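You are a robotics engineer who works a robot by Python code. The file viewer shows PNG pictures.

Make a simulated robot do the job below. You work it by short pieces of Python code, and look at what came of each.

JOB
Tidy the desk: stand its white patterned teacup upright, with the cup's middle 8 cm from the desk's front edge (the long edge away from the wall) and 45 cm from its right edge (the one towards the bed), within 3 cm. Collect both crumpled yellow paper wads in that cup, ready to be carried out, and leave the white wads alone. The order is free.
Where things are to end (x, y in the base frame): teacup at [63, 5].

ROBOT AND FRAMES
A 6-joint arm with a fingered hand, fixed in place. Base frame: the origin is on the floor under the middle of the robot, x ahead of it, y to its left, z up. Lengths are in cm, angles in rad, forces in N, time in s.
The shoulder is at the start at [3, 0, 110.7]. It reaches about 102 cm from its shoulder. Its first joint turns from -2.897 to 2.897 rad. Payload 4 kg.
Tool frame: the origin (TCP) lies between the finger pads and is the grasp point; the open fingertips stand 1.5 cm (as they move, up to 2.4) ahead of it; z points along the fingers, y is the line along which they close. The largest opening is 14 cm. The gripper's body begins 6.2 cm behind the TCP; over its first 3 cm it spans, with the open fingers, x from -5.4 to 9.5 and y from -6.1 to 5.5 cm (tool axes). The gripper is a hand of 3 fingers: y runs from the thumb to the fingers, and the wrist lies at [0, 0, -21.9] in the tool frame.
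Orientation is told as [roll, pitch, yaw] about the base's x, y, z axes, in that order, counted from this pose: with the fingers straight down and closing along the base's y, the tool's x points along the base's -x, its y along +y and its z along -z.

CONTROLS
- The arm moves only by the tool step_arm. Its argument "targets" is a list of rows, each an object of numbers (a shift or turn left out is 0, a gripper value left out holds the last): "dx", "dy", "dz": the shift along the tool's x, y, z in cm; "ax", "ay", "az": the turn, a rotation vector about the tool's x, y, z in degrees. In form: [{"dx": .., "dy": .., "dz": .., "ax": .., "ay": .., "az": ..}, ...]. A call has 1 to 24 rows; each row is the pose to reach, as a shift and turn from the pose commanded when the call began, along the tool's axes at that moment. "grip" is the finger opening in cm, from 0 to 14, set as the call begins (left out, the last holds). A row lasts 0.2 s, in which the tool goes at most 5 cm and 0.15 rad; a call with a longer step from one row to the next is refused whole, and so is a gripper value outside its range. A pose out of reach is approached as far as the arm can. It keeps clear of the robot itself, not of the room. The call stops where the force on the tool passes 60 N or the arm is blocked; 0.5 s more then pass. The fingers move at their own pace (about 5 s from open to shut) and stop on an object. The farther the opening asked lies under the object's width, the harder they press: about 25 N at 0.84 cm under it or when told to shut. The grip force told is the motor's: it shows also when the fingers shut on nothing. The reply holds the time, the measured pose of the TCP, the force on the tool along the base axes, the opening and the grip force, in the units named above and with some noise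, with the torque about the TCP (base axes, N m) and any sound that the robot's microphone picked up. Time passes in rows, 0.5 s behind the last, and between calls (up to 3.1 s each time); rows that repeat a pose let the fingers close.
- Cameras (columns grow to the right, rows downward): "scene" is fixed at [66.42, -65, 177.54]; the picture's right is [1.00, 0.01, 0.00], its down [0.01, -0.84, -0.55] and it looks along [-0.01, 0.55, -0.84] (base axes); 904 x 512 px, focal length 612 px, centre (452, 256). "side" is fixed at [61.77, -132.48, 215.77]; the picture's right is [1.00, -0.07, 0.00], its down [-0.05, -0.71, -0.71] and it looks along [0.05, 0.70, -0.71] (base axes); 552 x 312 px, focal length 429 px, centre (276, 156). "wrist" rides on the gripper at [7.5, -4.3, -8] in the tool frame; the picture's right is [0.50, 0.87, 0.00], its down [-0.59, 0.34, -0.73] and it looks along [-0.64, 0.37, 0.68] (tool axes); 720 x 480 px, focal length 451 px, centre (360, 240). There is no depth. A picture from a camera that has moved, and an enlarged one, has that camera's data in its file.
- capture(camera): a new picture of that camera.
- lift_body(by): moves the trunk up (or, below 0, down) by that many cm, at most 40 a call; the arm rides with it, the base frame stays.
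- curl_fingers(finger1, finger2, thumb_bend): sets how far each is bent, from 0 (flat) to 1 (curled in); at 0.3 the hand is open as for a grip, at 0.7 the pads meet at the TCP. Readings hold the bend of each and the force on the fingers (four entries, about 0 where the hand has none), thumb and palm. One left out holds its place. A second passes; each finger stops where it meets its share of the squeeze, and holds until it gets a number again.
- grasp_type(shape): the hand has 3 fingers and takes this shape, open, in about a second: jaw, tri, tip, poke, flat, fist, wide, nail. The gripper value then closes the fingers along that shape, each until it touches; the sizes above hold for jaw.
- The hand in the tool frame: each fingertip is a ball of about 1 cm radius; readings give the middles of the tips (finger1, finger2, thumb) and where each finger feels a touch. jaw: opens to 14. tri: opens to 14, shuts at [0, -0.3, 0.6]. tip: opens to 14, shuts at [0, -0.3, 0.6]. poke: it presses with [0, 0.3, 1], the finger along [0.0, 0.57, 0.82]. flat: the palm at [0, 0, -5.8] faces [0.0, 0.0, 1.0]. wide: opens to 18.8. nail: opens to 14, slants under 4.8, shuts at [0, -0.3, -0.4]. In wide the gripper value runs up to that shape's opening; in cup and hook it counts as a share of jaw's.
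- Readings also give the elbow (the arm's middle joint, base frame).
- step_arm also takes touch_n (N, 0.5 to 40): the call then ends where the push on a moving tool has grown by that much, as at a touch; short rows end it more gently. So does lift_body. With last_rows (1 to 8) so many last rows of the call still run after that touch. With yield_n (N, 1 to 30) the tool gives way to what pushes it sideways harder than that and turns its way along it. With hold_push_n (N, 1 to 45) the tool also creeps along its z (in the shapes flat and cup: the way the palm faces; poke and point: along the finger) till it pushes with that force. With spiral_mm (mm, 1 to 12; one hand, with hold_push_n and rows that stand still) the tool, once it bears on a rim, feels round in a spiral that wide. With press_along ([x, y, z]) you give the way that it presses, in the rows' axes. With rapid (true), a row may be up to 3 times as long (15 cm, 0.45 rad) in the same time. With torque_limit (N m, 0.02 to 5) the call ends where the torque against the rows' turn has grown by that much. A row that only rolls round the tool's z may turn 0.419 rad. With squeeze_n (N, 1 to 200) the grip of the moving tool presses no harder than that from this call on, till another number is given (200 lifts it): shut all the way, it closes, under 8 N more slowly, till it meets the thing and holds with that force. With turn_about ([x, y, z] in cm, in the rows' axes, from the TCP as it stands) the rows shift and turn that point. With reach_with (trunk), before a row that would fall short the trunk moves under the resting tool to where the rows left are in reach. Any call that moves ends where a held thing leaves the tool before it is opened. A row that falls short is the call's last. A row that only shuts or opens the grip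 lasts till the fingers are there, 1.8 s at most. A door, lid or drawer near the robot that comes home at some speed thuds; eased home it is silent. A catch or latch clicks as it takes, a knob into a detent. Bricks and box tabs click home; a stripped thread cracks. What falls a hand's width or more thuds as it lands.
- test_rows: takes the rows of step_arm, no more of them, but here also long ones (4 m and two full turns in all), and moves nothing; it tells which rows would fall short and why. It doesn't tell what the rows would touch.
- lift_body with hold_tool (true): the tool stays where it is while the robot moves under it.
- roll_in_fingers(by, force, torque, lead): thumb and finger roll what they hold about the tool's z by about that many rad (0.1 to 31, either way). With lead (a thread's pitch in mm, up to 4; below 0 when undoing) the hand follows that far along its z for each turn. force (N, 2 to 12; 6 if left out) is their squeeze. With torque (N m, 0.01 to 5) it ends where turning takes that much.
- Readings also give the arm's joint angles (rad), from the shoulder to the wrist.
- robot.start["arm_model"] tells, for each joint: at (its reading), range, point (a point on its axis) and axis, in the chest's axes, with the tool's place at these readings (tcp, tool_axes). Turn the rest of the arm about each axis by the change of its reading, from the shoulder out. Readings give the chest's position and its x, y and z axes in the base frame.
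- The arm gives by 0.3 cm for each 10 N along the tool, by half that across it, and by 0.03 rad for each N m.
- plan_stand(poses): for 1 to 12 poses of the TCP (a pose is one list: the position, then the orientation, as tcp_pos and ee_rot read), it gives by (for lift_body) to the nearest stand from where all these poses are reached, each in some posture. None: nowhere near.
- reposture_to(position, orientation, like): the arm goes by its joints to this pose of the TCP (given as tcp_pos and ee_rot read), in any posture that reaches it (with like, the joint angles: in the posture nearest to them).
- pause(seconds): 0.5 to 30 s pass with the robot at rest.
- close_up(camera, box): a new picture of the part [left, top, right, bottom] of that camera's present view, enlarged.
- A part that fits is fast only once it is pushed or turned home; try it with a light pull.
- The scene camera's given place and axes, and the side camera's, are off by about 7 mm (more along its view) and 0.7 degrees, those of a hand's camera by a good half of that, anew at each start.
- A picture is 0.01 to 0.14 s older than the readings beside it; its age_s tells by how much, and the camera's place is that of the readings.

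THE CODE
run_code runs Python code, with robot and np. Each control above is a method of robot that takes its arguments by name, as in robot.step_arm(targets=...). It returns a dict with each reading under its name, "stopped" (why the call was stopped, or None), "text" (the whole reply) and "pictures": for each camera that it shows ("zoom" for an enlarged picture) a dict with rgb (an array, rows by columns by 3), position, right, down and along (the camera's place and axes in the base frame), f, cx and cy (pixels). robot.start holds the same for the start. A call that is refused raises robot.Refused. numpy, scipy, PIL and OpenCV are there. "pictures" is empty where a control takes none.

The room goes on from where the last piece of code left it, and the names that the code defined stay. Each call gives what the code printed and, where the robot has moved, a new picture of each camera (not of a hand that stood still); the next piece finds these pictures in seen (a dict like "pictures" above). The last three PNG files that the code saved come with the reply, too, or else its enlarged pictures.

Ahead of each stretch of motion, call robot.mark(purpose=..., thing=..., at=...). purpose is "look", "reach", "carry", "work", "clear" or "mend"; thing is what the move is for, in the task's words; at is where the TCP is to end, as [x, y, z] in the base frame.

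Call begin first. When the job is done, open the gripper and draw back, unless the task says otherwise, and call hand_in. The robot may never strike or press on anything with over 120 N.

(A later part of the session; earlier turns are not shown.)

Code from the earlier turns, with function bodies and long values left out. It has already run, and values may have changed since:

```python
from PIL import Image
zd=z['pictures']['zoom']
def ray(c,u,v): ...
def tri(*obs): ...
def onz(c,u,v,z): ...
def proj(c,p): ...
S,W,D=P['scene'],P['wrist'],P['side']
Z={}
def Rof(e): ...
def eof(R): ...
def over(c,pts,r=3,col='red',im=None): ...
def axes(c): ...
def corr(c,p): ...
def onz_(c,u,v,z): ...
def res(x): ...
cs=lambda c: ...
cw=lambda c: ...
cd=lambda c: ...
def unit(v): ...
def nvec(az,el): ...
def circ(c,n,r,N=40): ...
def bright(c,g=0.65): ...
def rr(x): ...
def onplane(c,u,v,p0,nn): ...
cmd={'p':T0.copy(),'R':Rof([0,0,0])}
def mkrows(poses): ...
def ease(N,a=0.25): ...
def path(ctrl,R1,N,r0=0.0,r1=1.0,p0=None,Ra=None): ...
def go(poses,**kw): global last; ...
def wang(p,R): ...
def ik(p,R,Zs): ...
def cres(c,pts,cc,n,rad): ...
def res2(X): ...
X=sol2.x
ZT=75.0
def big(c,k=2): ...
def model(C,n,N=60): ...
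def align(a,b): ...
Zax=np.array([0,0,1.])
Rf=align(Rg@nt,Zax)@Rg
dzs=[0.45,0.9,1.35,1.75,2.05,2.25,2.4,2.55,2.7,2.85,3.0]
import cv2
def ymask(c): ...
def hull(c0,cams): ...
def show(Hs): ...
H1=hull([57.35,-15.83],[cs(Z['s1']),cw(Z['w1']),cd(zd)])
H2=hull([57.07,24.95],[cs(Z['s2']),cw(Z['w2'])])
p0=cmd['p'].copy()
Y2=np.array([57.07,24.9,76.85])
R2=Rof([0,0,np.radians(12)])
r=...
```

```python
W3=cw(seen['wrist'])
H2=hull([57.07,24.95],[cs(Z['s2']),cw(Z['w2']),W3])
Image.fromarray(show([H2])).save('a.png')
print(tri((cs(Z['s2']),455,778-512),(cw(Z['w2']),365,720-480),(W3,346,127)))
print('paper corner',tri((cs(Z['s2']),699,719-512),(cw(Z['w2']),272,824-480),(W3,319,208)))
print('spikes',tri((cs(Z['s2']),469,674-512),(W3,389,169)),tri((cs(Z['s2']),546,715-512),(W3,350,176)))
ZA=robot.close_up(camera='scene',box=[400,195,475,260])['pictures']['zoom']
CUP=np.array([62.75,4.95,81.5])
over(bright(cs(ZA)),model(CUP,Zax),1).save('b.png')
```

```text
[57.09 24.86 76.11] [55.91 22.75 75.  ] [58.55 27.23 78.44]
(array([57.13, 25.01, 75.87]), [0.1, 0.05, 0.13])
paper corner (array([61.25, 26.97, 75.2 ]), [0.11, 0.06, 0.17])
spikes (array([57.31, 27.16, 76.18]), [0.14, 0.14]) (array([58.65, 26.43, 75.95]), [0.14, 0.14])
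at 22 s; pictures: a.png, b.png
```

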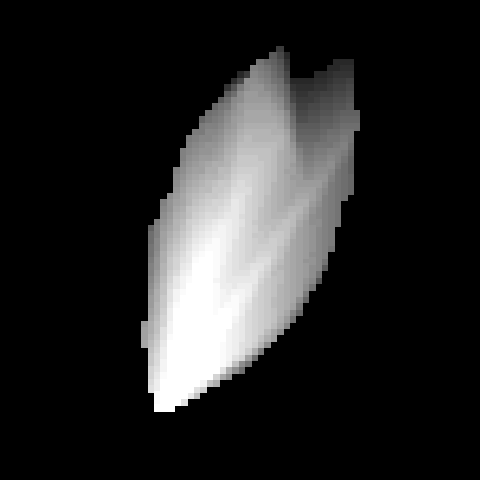

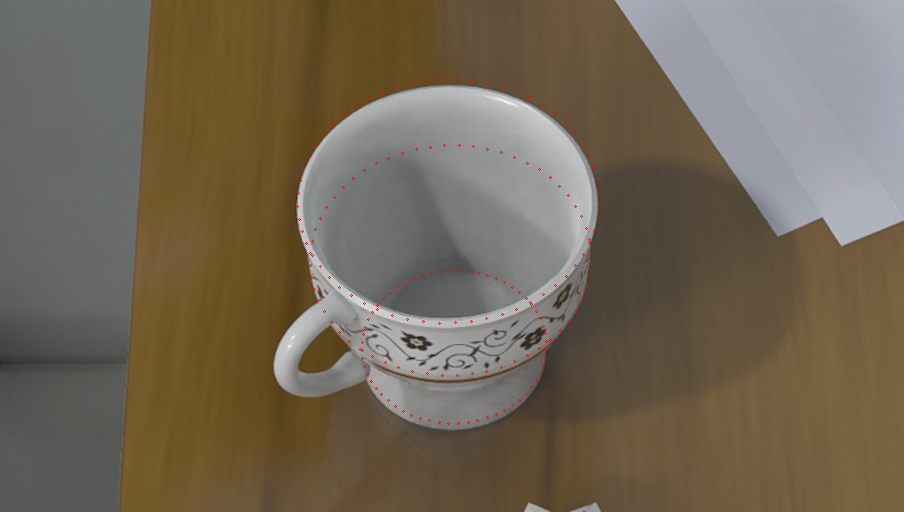

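```python
CUP=np.array([62.75,4.82,81.5])
Y2=np.array([57.17,25.05,76.85])
robot.mark(purpose='reach',thing='crumpled yellow paper wad',at=[float(v) for v in Y2])
r=go(path([Y2],R2,8),grip=5.0,touch_n=4)
if not r['stopped']:
    r=go([(Y2,R2)],grip=0,squeeze_n=8)
```

```text
max step 0.75 0.0
t: 24.6
tcp_pos: [57.24, 24.96, 76.88]
ee_rot: [0.004, 0.0, 0.209]
wrist_force: [0.2, 0.6, 0.0]
moment: [-0.05, -0.01, 0.02]
gripper_width: 4.97
grip_force: 0.0
shape: jaw
bend: [0.56, 0.56, 0.56]
finger forces: [0.0, 0.0, 0.0, 0.0, 0.0, 0.0]
fingertips: [[3.13, 1.81, 0.53], [-3.06, 1.87, 0.5], [0.01, -3.47, 0.47]]
joint angles: [-0.433, 0.864, 0.0, 2.429, 0.002, 1.571, -1.347]
elbow: [27.85, 11.87, 124.39]
joints allow a turn about the tool's z of: [4.363, -1.571]
trunk travel left (down, up): [-0.6, 58.4]
chest position: [-0.09, 0.11, 100.67]
chest axes: [[1.0, 0.0, -0.0003], [0.0, 1.0, -0.0002], [0.0003, 0.0002, 1.0]]
cmd [57.17 25.05 76.85] [0.    0.    0.209]
t: 26.4
tcp_pos: [57.12, 24.96, 76.96]
ee_rot: [0.004, 0.0, 0.209]
wrist_force: [-0.1, -0.3, 1.9]
mean force: [0.07, -0.06, 1.37]
moment: [-0.01, 0.0, 0.04]
gripper_width: 2.25
grip_force: 5.2
shape: jaw
bend: [0.68, 0.7, 0.65]
finger forces: [5.2, 3.1, 0.0, 0.0, 4.0, 0.1]
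fingertips: [[1.97, 1.06, 0.48], [-1.74, 0.98, 0.4], [0.02, -1.76, 0.46]]
touch: [[1.29, 0.62, 0.76], [-1.11, 1.22, 0.89], [0.38, -1.11, 0.84]]
joint angles: [-0.433, 0.864, 0.0, 2.429, 0.002, 1.571, -1.347]
elbow: [28.25, 11.57, 124.44]
joints allow a turn about the tool's z of: [4.363, -1.571]
trunk travel left (down, up): [-0.6, 58.4]
chest position: [-0.1, 0.1, 100.66]
chest axes: [[1.0, 0.0, -0.0002], [0.0, 1.0, -0.0001], [0.0002, 0.0001, 1.0]]
cmd [57.17 25.05 76.85] [0.    0.    0.209]
at 26 s; pictures: scene, wrist, side
```

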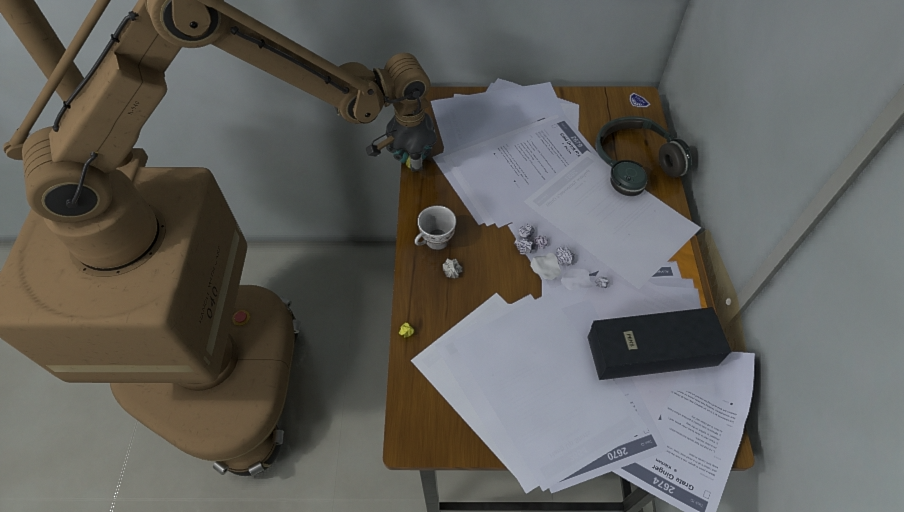

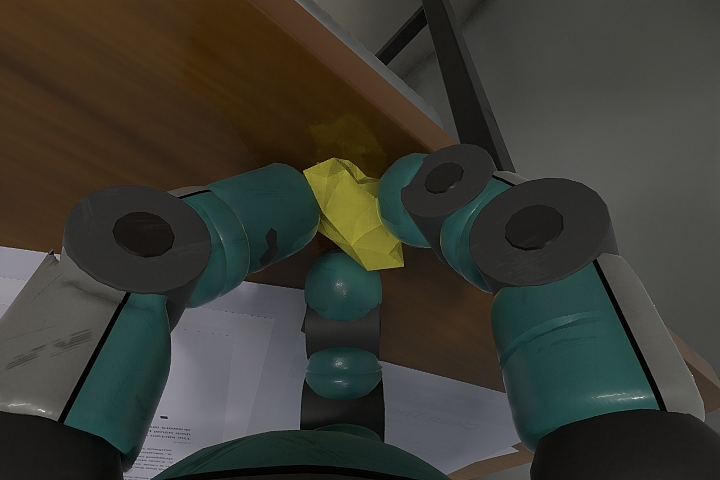

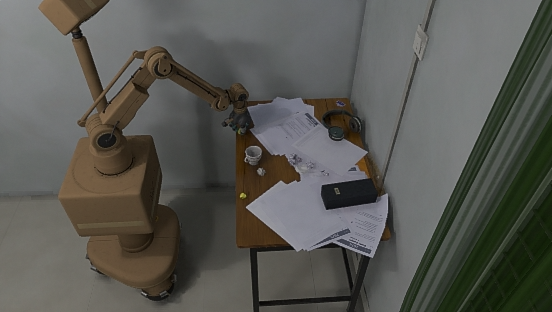

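```python
DR=np.array([62.75,4.8,83.1])
robot.mark(purpose='carry',thing='crumpled yellow paper wad',at=[float(v) for v in DR])
pl=path([Y2+[0,0,11],DR+[0,0,8],DR],R2,15)
print(np.round([p for p,_ in pl],1))
r=go(pl)
```

```text
max step 2.55 0.0
[[57.2 25.  77.2]
 [57.2 24.9 78.2]
 [57.3 24.5 79.8]
 [57.6 23.4 81.9]
 [58.1 21.7 83.7]
 [58.6 19.7 85.2]
 [59.3 17.5 86.3]
 [59.9 15.1 87. ]
 [60.6 12.7 87.5]
 [61.2 10.3 87.5]
 [61.9  7.9 87. ]
 [62.4  5.9 85.8]
 [62.7  5.  84.4]
 [62.7  4.8 83.4]
 [62.8  4.8 83.1]]
t: 29.9
tcp_pos: [62.8, 4.66, 83.17]
ee_rot: [0.004, 0.0, 0.209]
wrist_force: [-0.6, -0.1, 0.4]
moment: [-0.02, -0.02, 0.01]
gripper_width: 2.25
grip_force: 4.6
shape: jaw
bend: [0.69, 0.69, 0.65]
finger forces: [4.6, 1.4, 0.0, 0.1, 3.8, 0.1]
fingertips: [[1.78, 0.97, 0.49], [-1.89, 1.12, 0.5], [-0.04, -1.83, 0.5]]
touch: [[1.17, 0.58, 0.86], [-1.3, 1.17, 1.05], [0.46, -1.18, 0.83]]
joint angles: [-0.079, 0.749, 0.0, 2.295, 0.002, 1.571, -1.702]
elbow: [27.71, 1.79, 127.2]
joints allow a turn about the tool's z of: [4.712, -1.222]
trunk travel left (down, up): [-0.6, 58.4]
chest position: [-0.09, 0.1, 100.67]
chest axes: [[1.0, 0.0, -0.0003], [0.0, 1.0, -0.0001], [0.0003, 0.0001, 1.0]]
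cmd [62.75  4.8  83.1 ] [0.    0.    0.209]
at 30 s; pictures: scene, wrist, side
```

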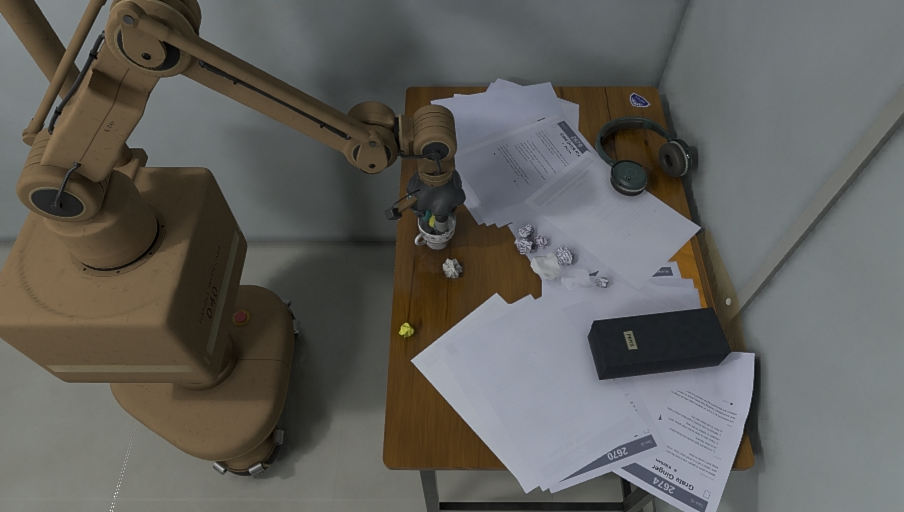

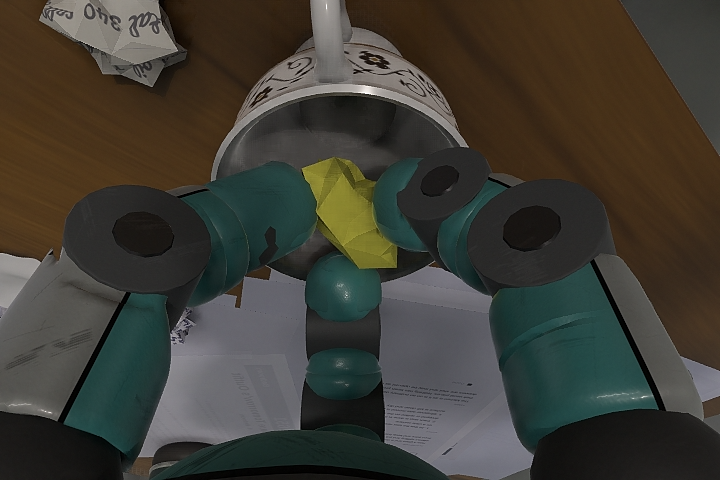

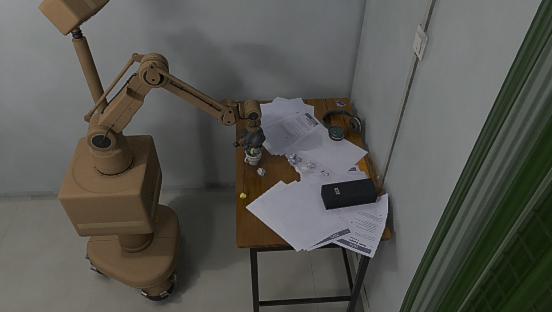

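```python
robot.mark(purpose='clear',thing='crumpled yellow paper wad',at=[float(v) for v in DR])
r=go([(DR,R2)],grip=3.8)
wp=r['pictures'].get('wrist') or robot.capture(camera='wrist')['pictures']['wrist']
Image.fromarray(wp['rgb']).save('a.png')
left=ymask(wp)[190:270,300:400].sum();print('yellow px between tips',left)
Y1=np.array([57.35,-15.8,76.8])
if left<200:
    robot.mark(purpose='reach',thing='crumpled yellow paper wad',at=[float(v) for v in Y1])
    pl=path([DR+[0,0,4.5],Y1+[0,0,10],Y1+[0,0,4.5]],R2,11)
    print(np.round([p for p,_ in pl],1))
    r=go(pl,grip=4.8)
    ZA=robot.close_up(camera='scene',box=[400,195,475,260])['pictures']['zoom']
    over(bright(cs(ZA)),model(CUP,Zax),1).save('b.png')
```

```text
t: 31.2
tcp_pos: [62.79, 4.67, 83.18]
ee_rot: [0.004, 0.0, 0.209]
wrist_force: [-0.5, 0.4, 0.3]
mean force: [-0.04, 0.02, 0.13]
moment: [0.02, 0.0, -0.02]
gripper_width: 3.77
grip_force: 0.0
shape: jaw
bend: [0.59, 0.59, 0.59]
finger forces: [0.1, 0.0, 0.0, 0.0, 0.0, 0.0]
fingertips: [[2.46, 1.46, 0.62], [-2.61, 1.52, 0.56], [0.01, -2.86, 0.64]]
joint angles: [-0.079, 0.749, 0.0, 2.295, 0.002, 1.571, -1.702]
elbow: [27.71, 1.79, 127.2]
joints allow a turn about the tool's z of: [4.712, -1.222]
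trunk travel left (down, up): [-0.6, 58.4]
chest position: [-0.09, 0.1, 100.67]
chest axes: [[1.0, 0.0, -0.0003], [0.0, 1.0, -0.0001], [0.0003, 0.0001, 1.0]]
cmd [62.75  4.8  83.1 ] [0.    0.    0.209]
yellow px between tips 0
max step 2.93 0.0
[[ 62.7   4.7  83.6]
 [ 62.4   3.6  84.7]
 [ 61.8   1.2  85.6]
 [ 61.1  -1.6  85.9]
 [ 60.3  -4.4  86. ]
 [ 59.6  -7.2  85.8]
 [ 58.9 -10.   85.3]
 [ 58.2 -12.7  84.5]
 [ 57.6 -14.9  83.1]
 [ 57.4 -15.7  81.8]
 [ 57.4 -15.8  81.3]]
t: 33.9
tcp_pos: [57.31, -15.75, 81.28]
ee_rot: [0.004, 0.0, 0.209]
wrist_force: [0.2, 0.7, -0.2]
moment: [-0.01, 0.0, 0.03]
gripper_width: 4.7
grip_force: 0.0
shape: jaw
bend: [0.56, 0.56, 0.56]
finger forces: [0.0, 0.0, 0.0, 0.0, 0.0, 0.0]
fingertips: [[3.01, 1.66, 0.54], [-2.91, 1.71, 0.65], [-0.01, -3.38, 0.65]]
joint angles: [0.284, 0.719, 0.0, 2.402, 0.002, 1.573, -2.063]
elbow: [26.17, -6.76, 128.22]
joints allow a turn about the tool's z of: [5.061, -0.873]
trunk travel left (down, up): [-0.6, 58.4]
chest position: [-0.1, 0.09, 100.67]
chest axes: [[1.0, 0.0, -0.0002], [0.0, 1.0, 0.0], [0.0002, 0.0, 1.0]]
cmd [ 57.35 -15.8   81.3 ] [0.    0.    0.209]
at 34 s; pictures: scene, wrist, side, a.png, b.png
```

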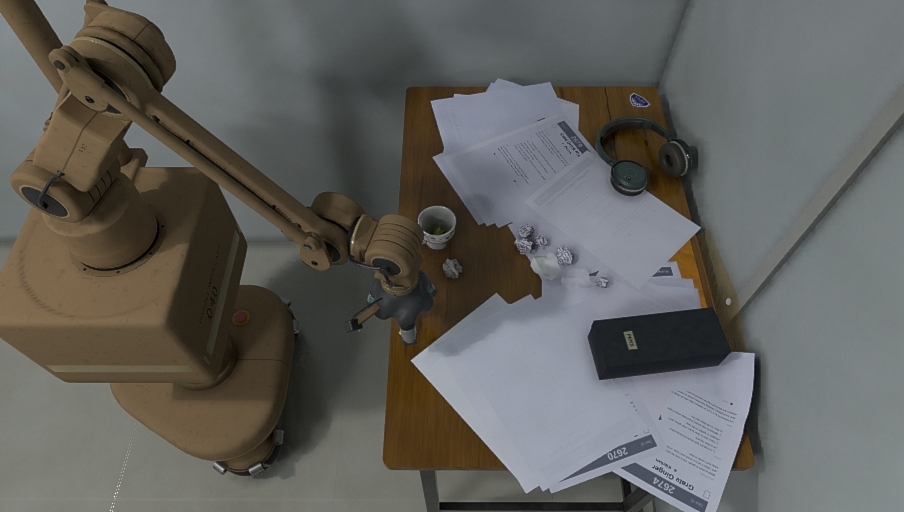

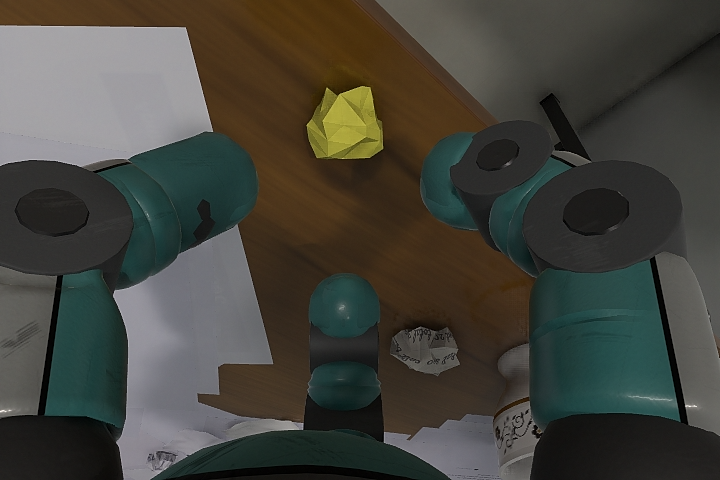

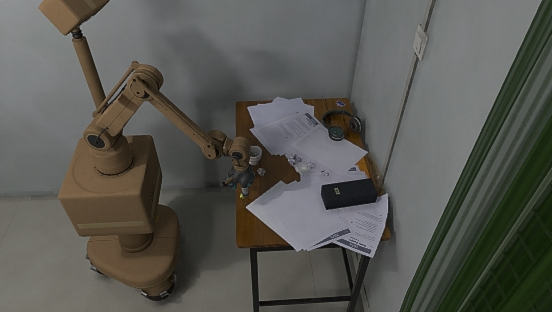

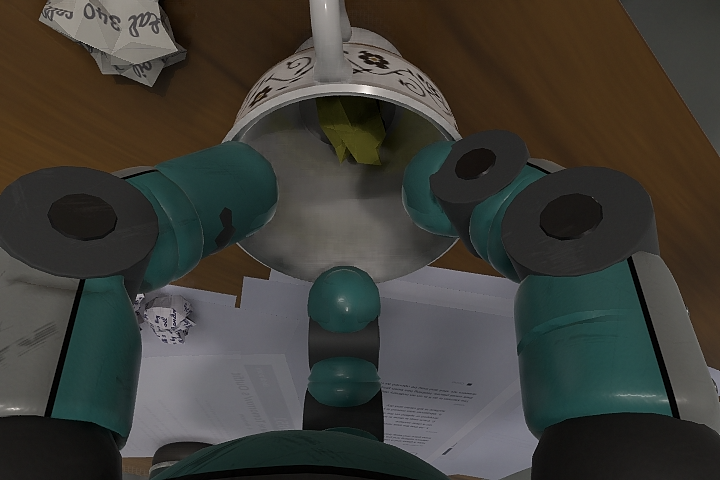

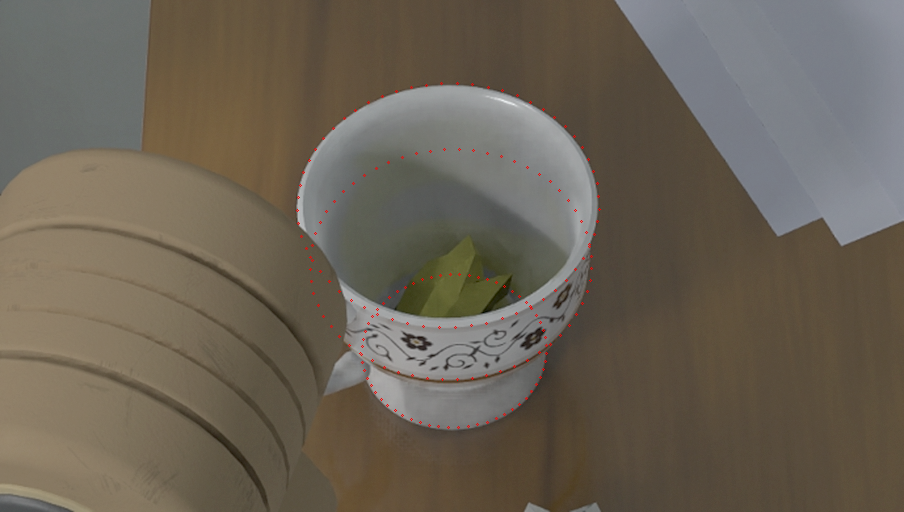

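```python
W4=cw(seen['wrist'])
q,e=tri((cs(Z['s1']),458,260),(cw(Z['w1']),360,236),(cd(zd),84,290),(W4,346,124));print(q,e,onz(W4,346,124,75.9))
Y1=np.array([q[0],q[1],76.74])
assert np.linalg.norm(Y1[:2]-[57.35,-15.8])<0.6
robot.mark(purpose='reach',thing='crumpled yellow paper wad',at=[float(v) for v in Y1])
r=go(path([Y1],R2,8),grip=4.2,touch_n=4)
if not r['stopped']:
    r=go([(Y1,R2)],grip=0,squeeze_n=8)
```

```text
[ 57.34 -15.81  75.84] [0.01, 0.04, 0.03, 0.05] [ 57.27 -15.82  75.9 ]
max step 0.76 0.0
t: 36.8
tcp_pos: [57.3, -15.7, 76.71]
ee_rot: [0.002, 0.0, 0.209]
wrist_force: [-0.6, -0.7, 0.6]
moment: [-0.04, 0.0, -0.02]
gripper_width: 4.17
grip_force: 0.0
shape: jaw
bend: [0.58, 0.58, 0.58]
finger forces: [0.0, 0.0, 0.1, 0.1, 0.9, 0.1]
fingertips: [[2.67, 1.73, 0.55], [-2.68, 1.47, 0.57], [-0.01, -3.07, 0.5]]
touch: [-, -, [-0.11, -3.23, 1.79]]
joint angles: [0.283, 0.815, 0.0, 2.503, 0.0, 1.573, -2.061]
elbow: [28.11, -7.33, 125.69]
joints allow a turn about the tool's z of: [5.061, -0.873]
trunk travel left (down, up): [-0.6, 58.4]
chest position: [-0.1, 0.09, 100.66]
chest axes: [[1.0, 0.0001, -0.0002], [-0.0001, 1.0, 0.0], [0.0002, 0.0, 1.0]]
stopped in row 8: the force on the tool changed by as much as was asked; the commanded pose now lies on the row's line, as far along as the tool got
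cmd [ 57.3  -15.7   76.71] [0.002 0.    0.209]
at 37 s; pictures: scene, wrist, side
```

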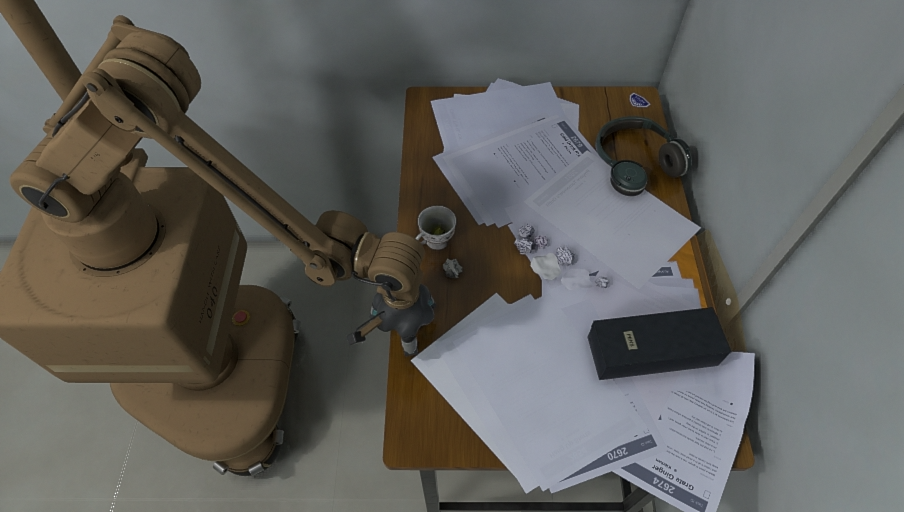

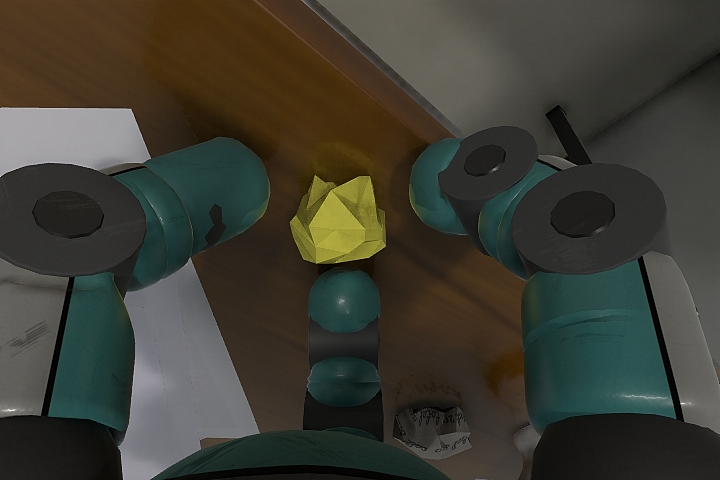

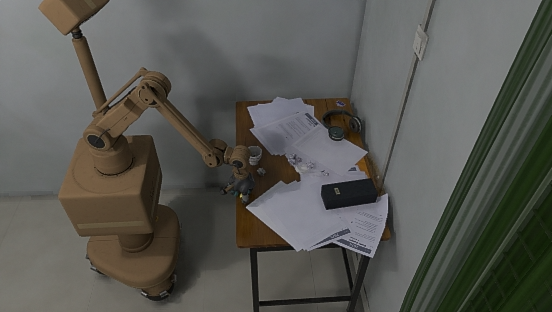

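```python
Y1=cmd['p']+[0,0,0.08]
r=go([(Y1,cmd['R'])]*7,grip=0,squeeze_n=8)
```

```text
t: 39.9
tcp_pos: [57.36, -15.83, 77.01]
ee_rot: [0.004, -0.001, 0.209]
wrist_force: [0.5, 0.5, 3.3]
mean force: [1.15, 0.85, 3.36]
moment: [0.01, -0.04, -0.01]
gripper_width: 1.72
grip_force: 8.1
shape: jaw
bend: [0.68, 0.61, 0.64]
finger forces: [7.6, 12.3, 0.1, 0.0, 8.4, 0.0]
fingertips: [[1.8, 1.02, 0.6], [-1.22, 0.82, 0.85], [-0.04, -1.94, 0.43]]
touch: [[1.24, 0.65, 0.79], [-0.68, 0.41, 0.8], [0.02, -1.14, 0.66]]
joint angles: [0.284, 0.812, 0.0, 2.496, 0.003, 1.571, -2.065]
elbow: [28.06, -7.51, 125.89]
joints allow a turn about the tool's z of: [5.061, -0.873]
trunk travel left (down, up): [-0.6, 58.4]
chest position: [-0.1, 0.1, 100.67]
chest axes: [[1.0, 0.0, -0.0001], [0.0, 1.0, -0.0001], [0.0001, 0.0001, 1.0]]
cmd [ 57.3  -15.7   76.79] [0.002 0.    0.209]
at 40 s; pictures: scene, wrist, side
```

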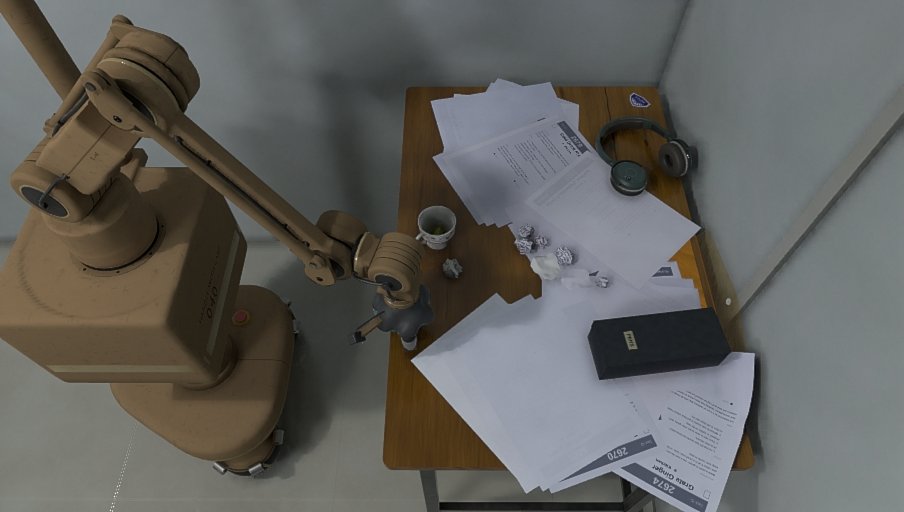

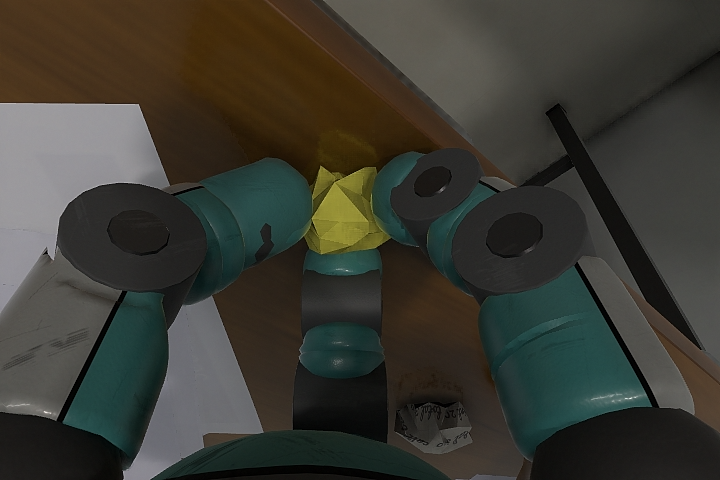

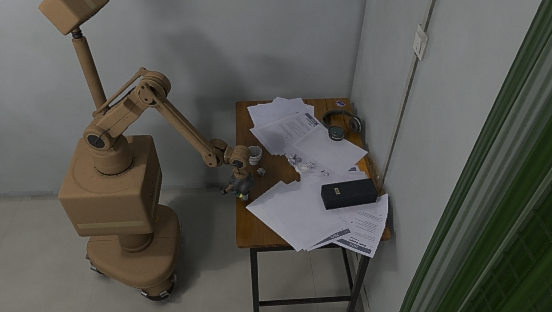

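```python
DR=np.array([62.72,4.85,83.15])
robot.mark(purpose='carry',thing='crumpled yellow paper wad',at=[float(v) for v in DR])
pl=path([Y1+[0,0,11],DR+[0,0,8],DR],R2,15)
r=go(pl)
```

```text
max step 2.57 0.0
t: 43.4
tcp_pos: [62.95, 4.78, 83.19]
ee_rot: [0.004, 0.0, 0.209]
wrist_force: [0.1, 0.6, 0.5]
moment: [-0.04, 0.01, -0.01]
gripper_width: 1.91
grip_force: 5.9
shape: jaw
bend: [0.68, 0.62, 0.64]
finger forces: [6.3, 2.5, 0.0, 0.0, 6.5, 0.1]
fingertips: [[1.8, 1.02, 0.6], [-1.49, 0.95, 0.92], [-0.04, -1.94, 0.43]]
touch: [[1.06, 0.54, 0.78], [-0.79, 0.43, 0.76], [0.04, -1.12, 0.62]]
joint angles: [-0.079, 0.75, 0.0, 2.29, 0.002, 1.571, -1.702]
elbow: [27.51, 2.17, 127.4]
joints allow a turn about the tool's z of: [4.712, -1.222]
trunk travel left (down, up): [-0.6, 58.4]
chest position: [-0.09, 0.1, 100.67]
chest axes: [[1.0, 0.0, -0.0003], [0.0, 1.0, -0.0001], [0.0003, 0.0001, 1.0]]
cmd [62.72  4.85 83.15] [0.    0.    0.209]
at 43 s; pictures: scene, wrist, side
```

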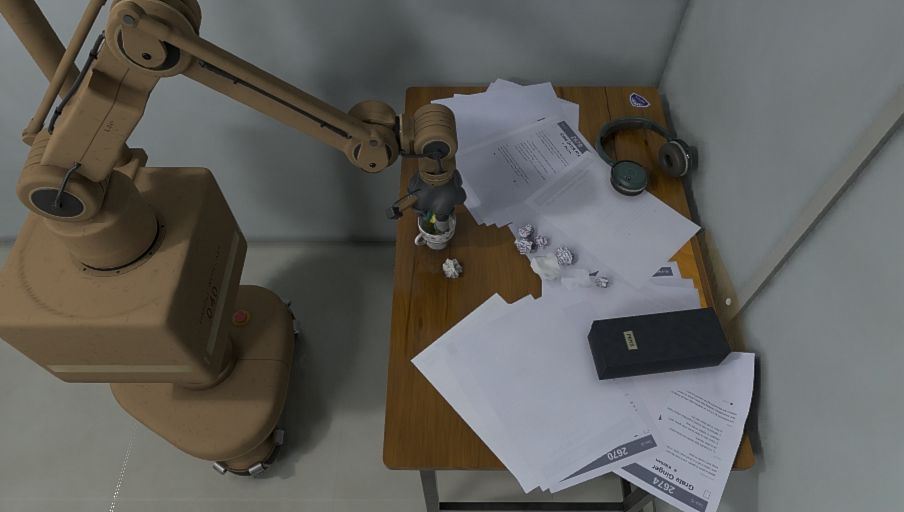

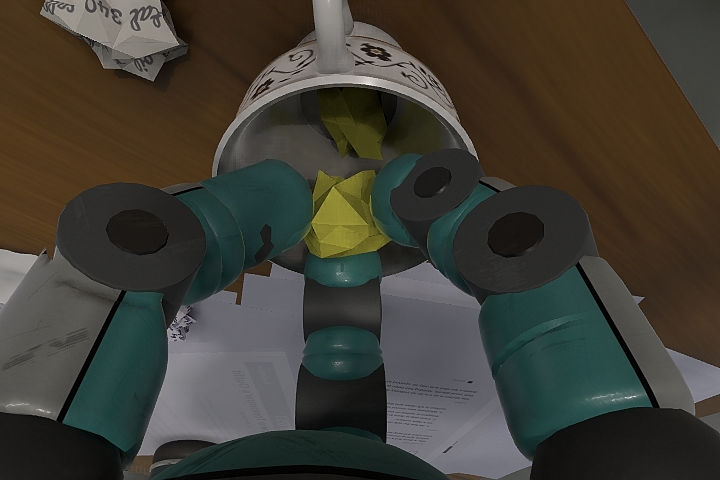

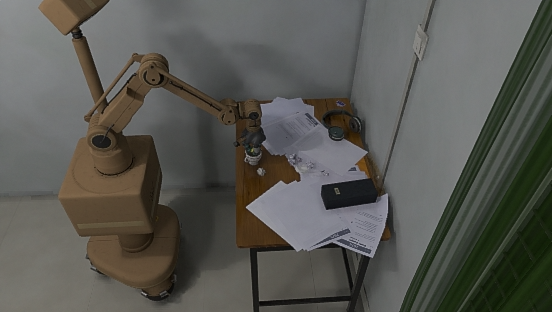

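```python
END=np.array([47,4,100.])
robot.mark(purpose='clear',thing='crumpled yellow paper wad',at=[float(v) for v in END])
r=go([(DR,R2)],grip=3.6)
wp=r['pictures'].get('wrist') or robot.capture(camera='wrist')['pictures']['wrist']
Image.fromarray(wp['rgb']).save('a.png')
left=ymask(wp)[225:270,300:400].sum();print('yellow px between tips',left)
if left<200:
    r=go(path([DR+[0,0,13],END],R2,14),grip=12)
    ZA=robot.close_up(camera='scene',box=[400,195,475,260])['pictures']['zoom']
    over(bright(cs(ZA)),model(CUP,Zax),1).save('b.png')
    Sn=robot.capture(camera='scene')['pictures']['scene']
    df=np.abs(Sn['rgb'].astype(int)-S['rgb'].astype(int)).max(2)
    Image.fromarray(np.clip(df*3,0,255).astype(np.uint8)).save('c.png')
    print('from front',CUP[0]-X[19],'from right',CUP[1]-X[20])
```

```text
t: 44.7
tcp_pos: [62.95, 4.77, 83.2]
ee_rot: [0.004, 0.0, 0.209]
wrist_force: [-0.2, 0.2, -0.2]
mean force: [-0.02, -0.04, 0.14]
moment: [-0.03, 0.01, 0.0]
gripper_width: 3.68
grip_force: 0.0
shape: jaw
bend: [0.6, 0.61, 0.59]
finger forces: [0.0, 0.1, 0.1, 0.0, 0.0, 0.1]
fingertips: [[2.35, 1.36, 0.56], [-2.38, 1.36, 0.49], [0.01, -2.86, 0.48]]
joint angles: [-0.079, 0.749, 0.0, 2.29, 0.002, 1.571, -1.702]
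elbow: [27.44, 1.82, 126.92]
joints allow a turn about the tool's z of: [4.712, -1.222]
trunk travel left (down, up): [-0.6, 58.4]
chest position: [-0.09, 0.1, 100.67]
chest axes: [[1.0, 0.0, -0.0003], [0.0, 1.0, -0.0001], [0.0003, 0.0001, 1.0]]
cmd [62.72  4.85 83.15] [0.    0.    0.209]
yellow px between tips 0
max step 2.4 0.0
t: 47.8
tcp_pos: [47.01, 3.89, 100.13]
ee_rot: [0.004, 0.0, 0.208]
wrist_force: [-0.2, -0.3, -0.7]
moment: [0.0, 0.0, -0.01]
gripper_width: 11.97
grip_force: 0.0
shape: jaw
bend: [0.36, 0.36, 0.36]
finger forces: [0.0, 0.0, 0.0, 0.0, 0.0, 0.0]
fingertips: [[5.98, 3.51, 0.6], [-6.07, 3.5, 0.55], [-0.01, -7.06, 0.51]]
joint angles: [-0.086, 0.112, 0.0, 2.03, 0.002, 1.571, -1.693]
elbow: [7.03, 0.6, 136.82]
joints allow a turn about the tool's z of: [4.712, -1.222]
trunk travel left (down, up): [-0.6, 58.4]
chest position: [-0.11, 0.1, 100.67]
chest axes: [[1.0, 0.0, -0.0001], [0.0, 1.0, -0.0001], [0.0001, 0.0001, 1.0]]
cmd [ 47.   4. 100.] [0.    0.    0.209]
from front 8.363683726237774 from right 44.937752724250785
at 48 s; pictures: scene, wrist, side, a.png, b.png, c.png
```

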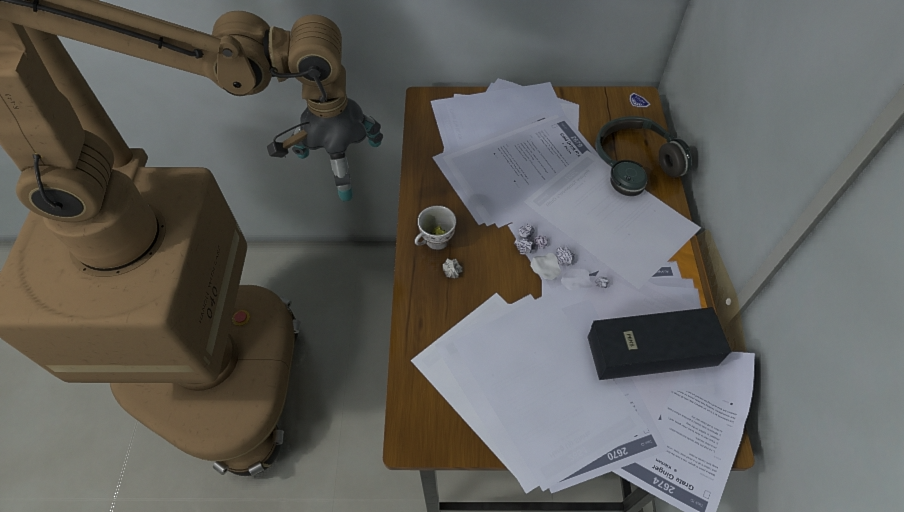

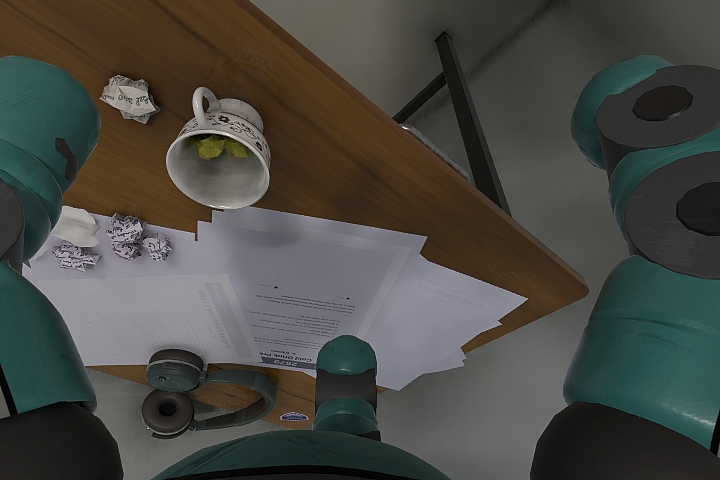

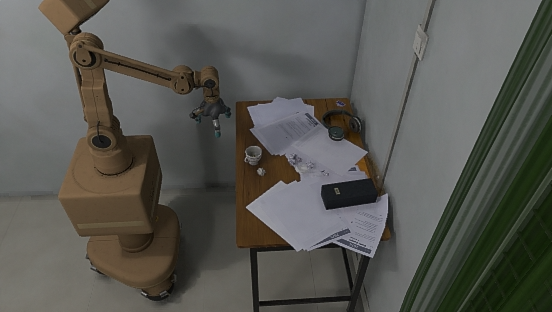

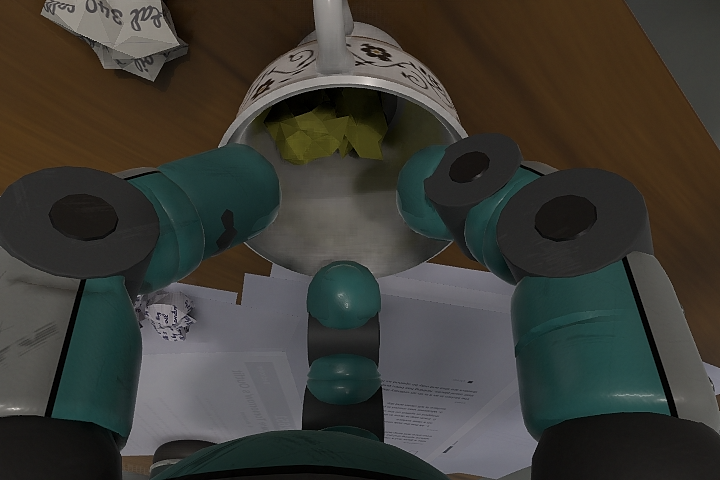

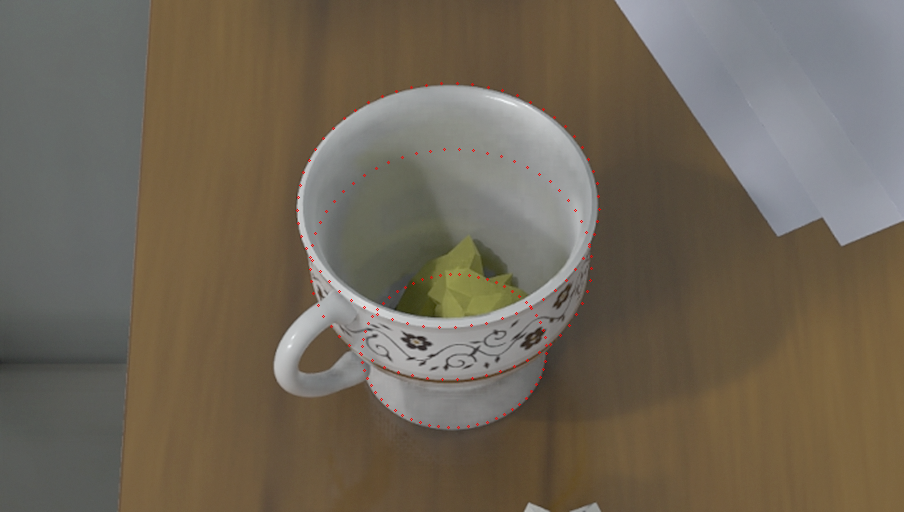

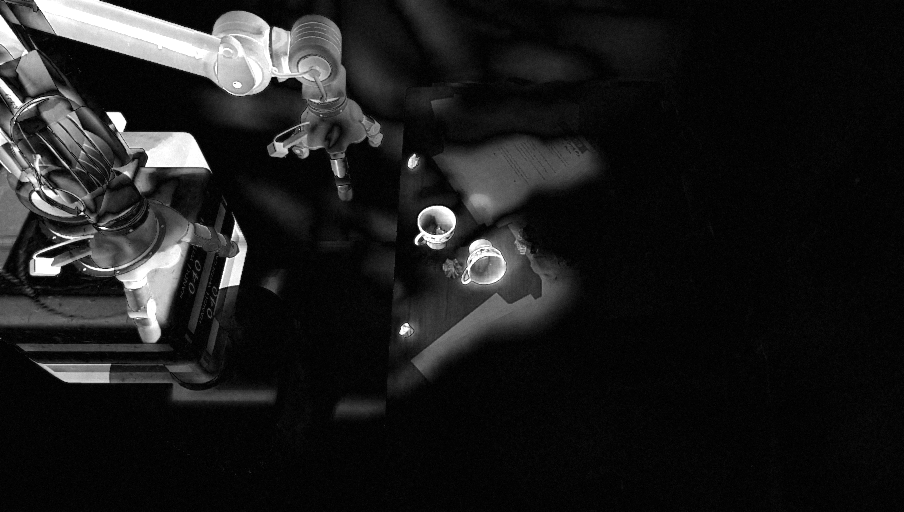

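Request:
hand_in()

```text
Handed in.
```

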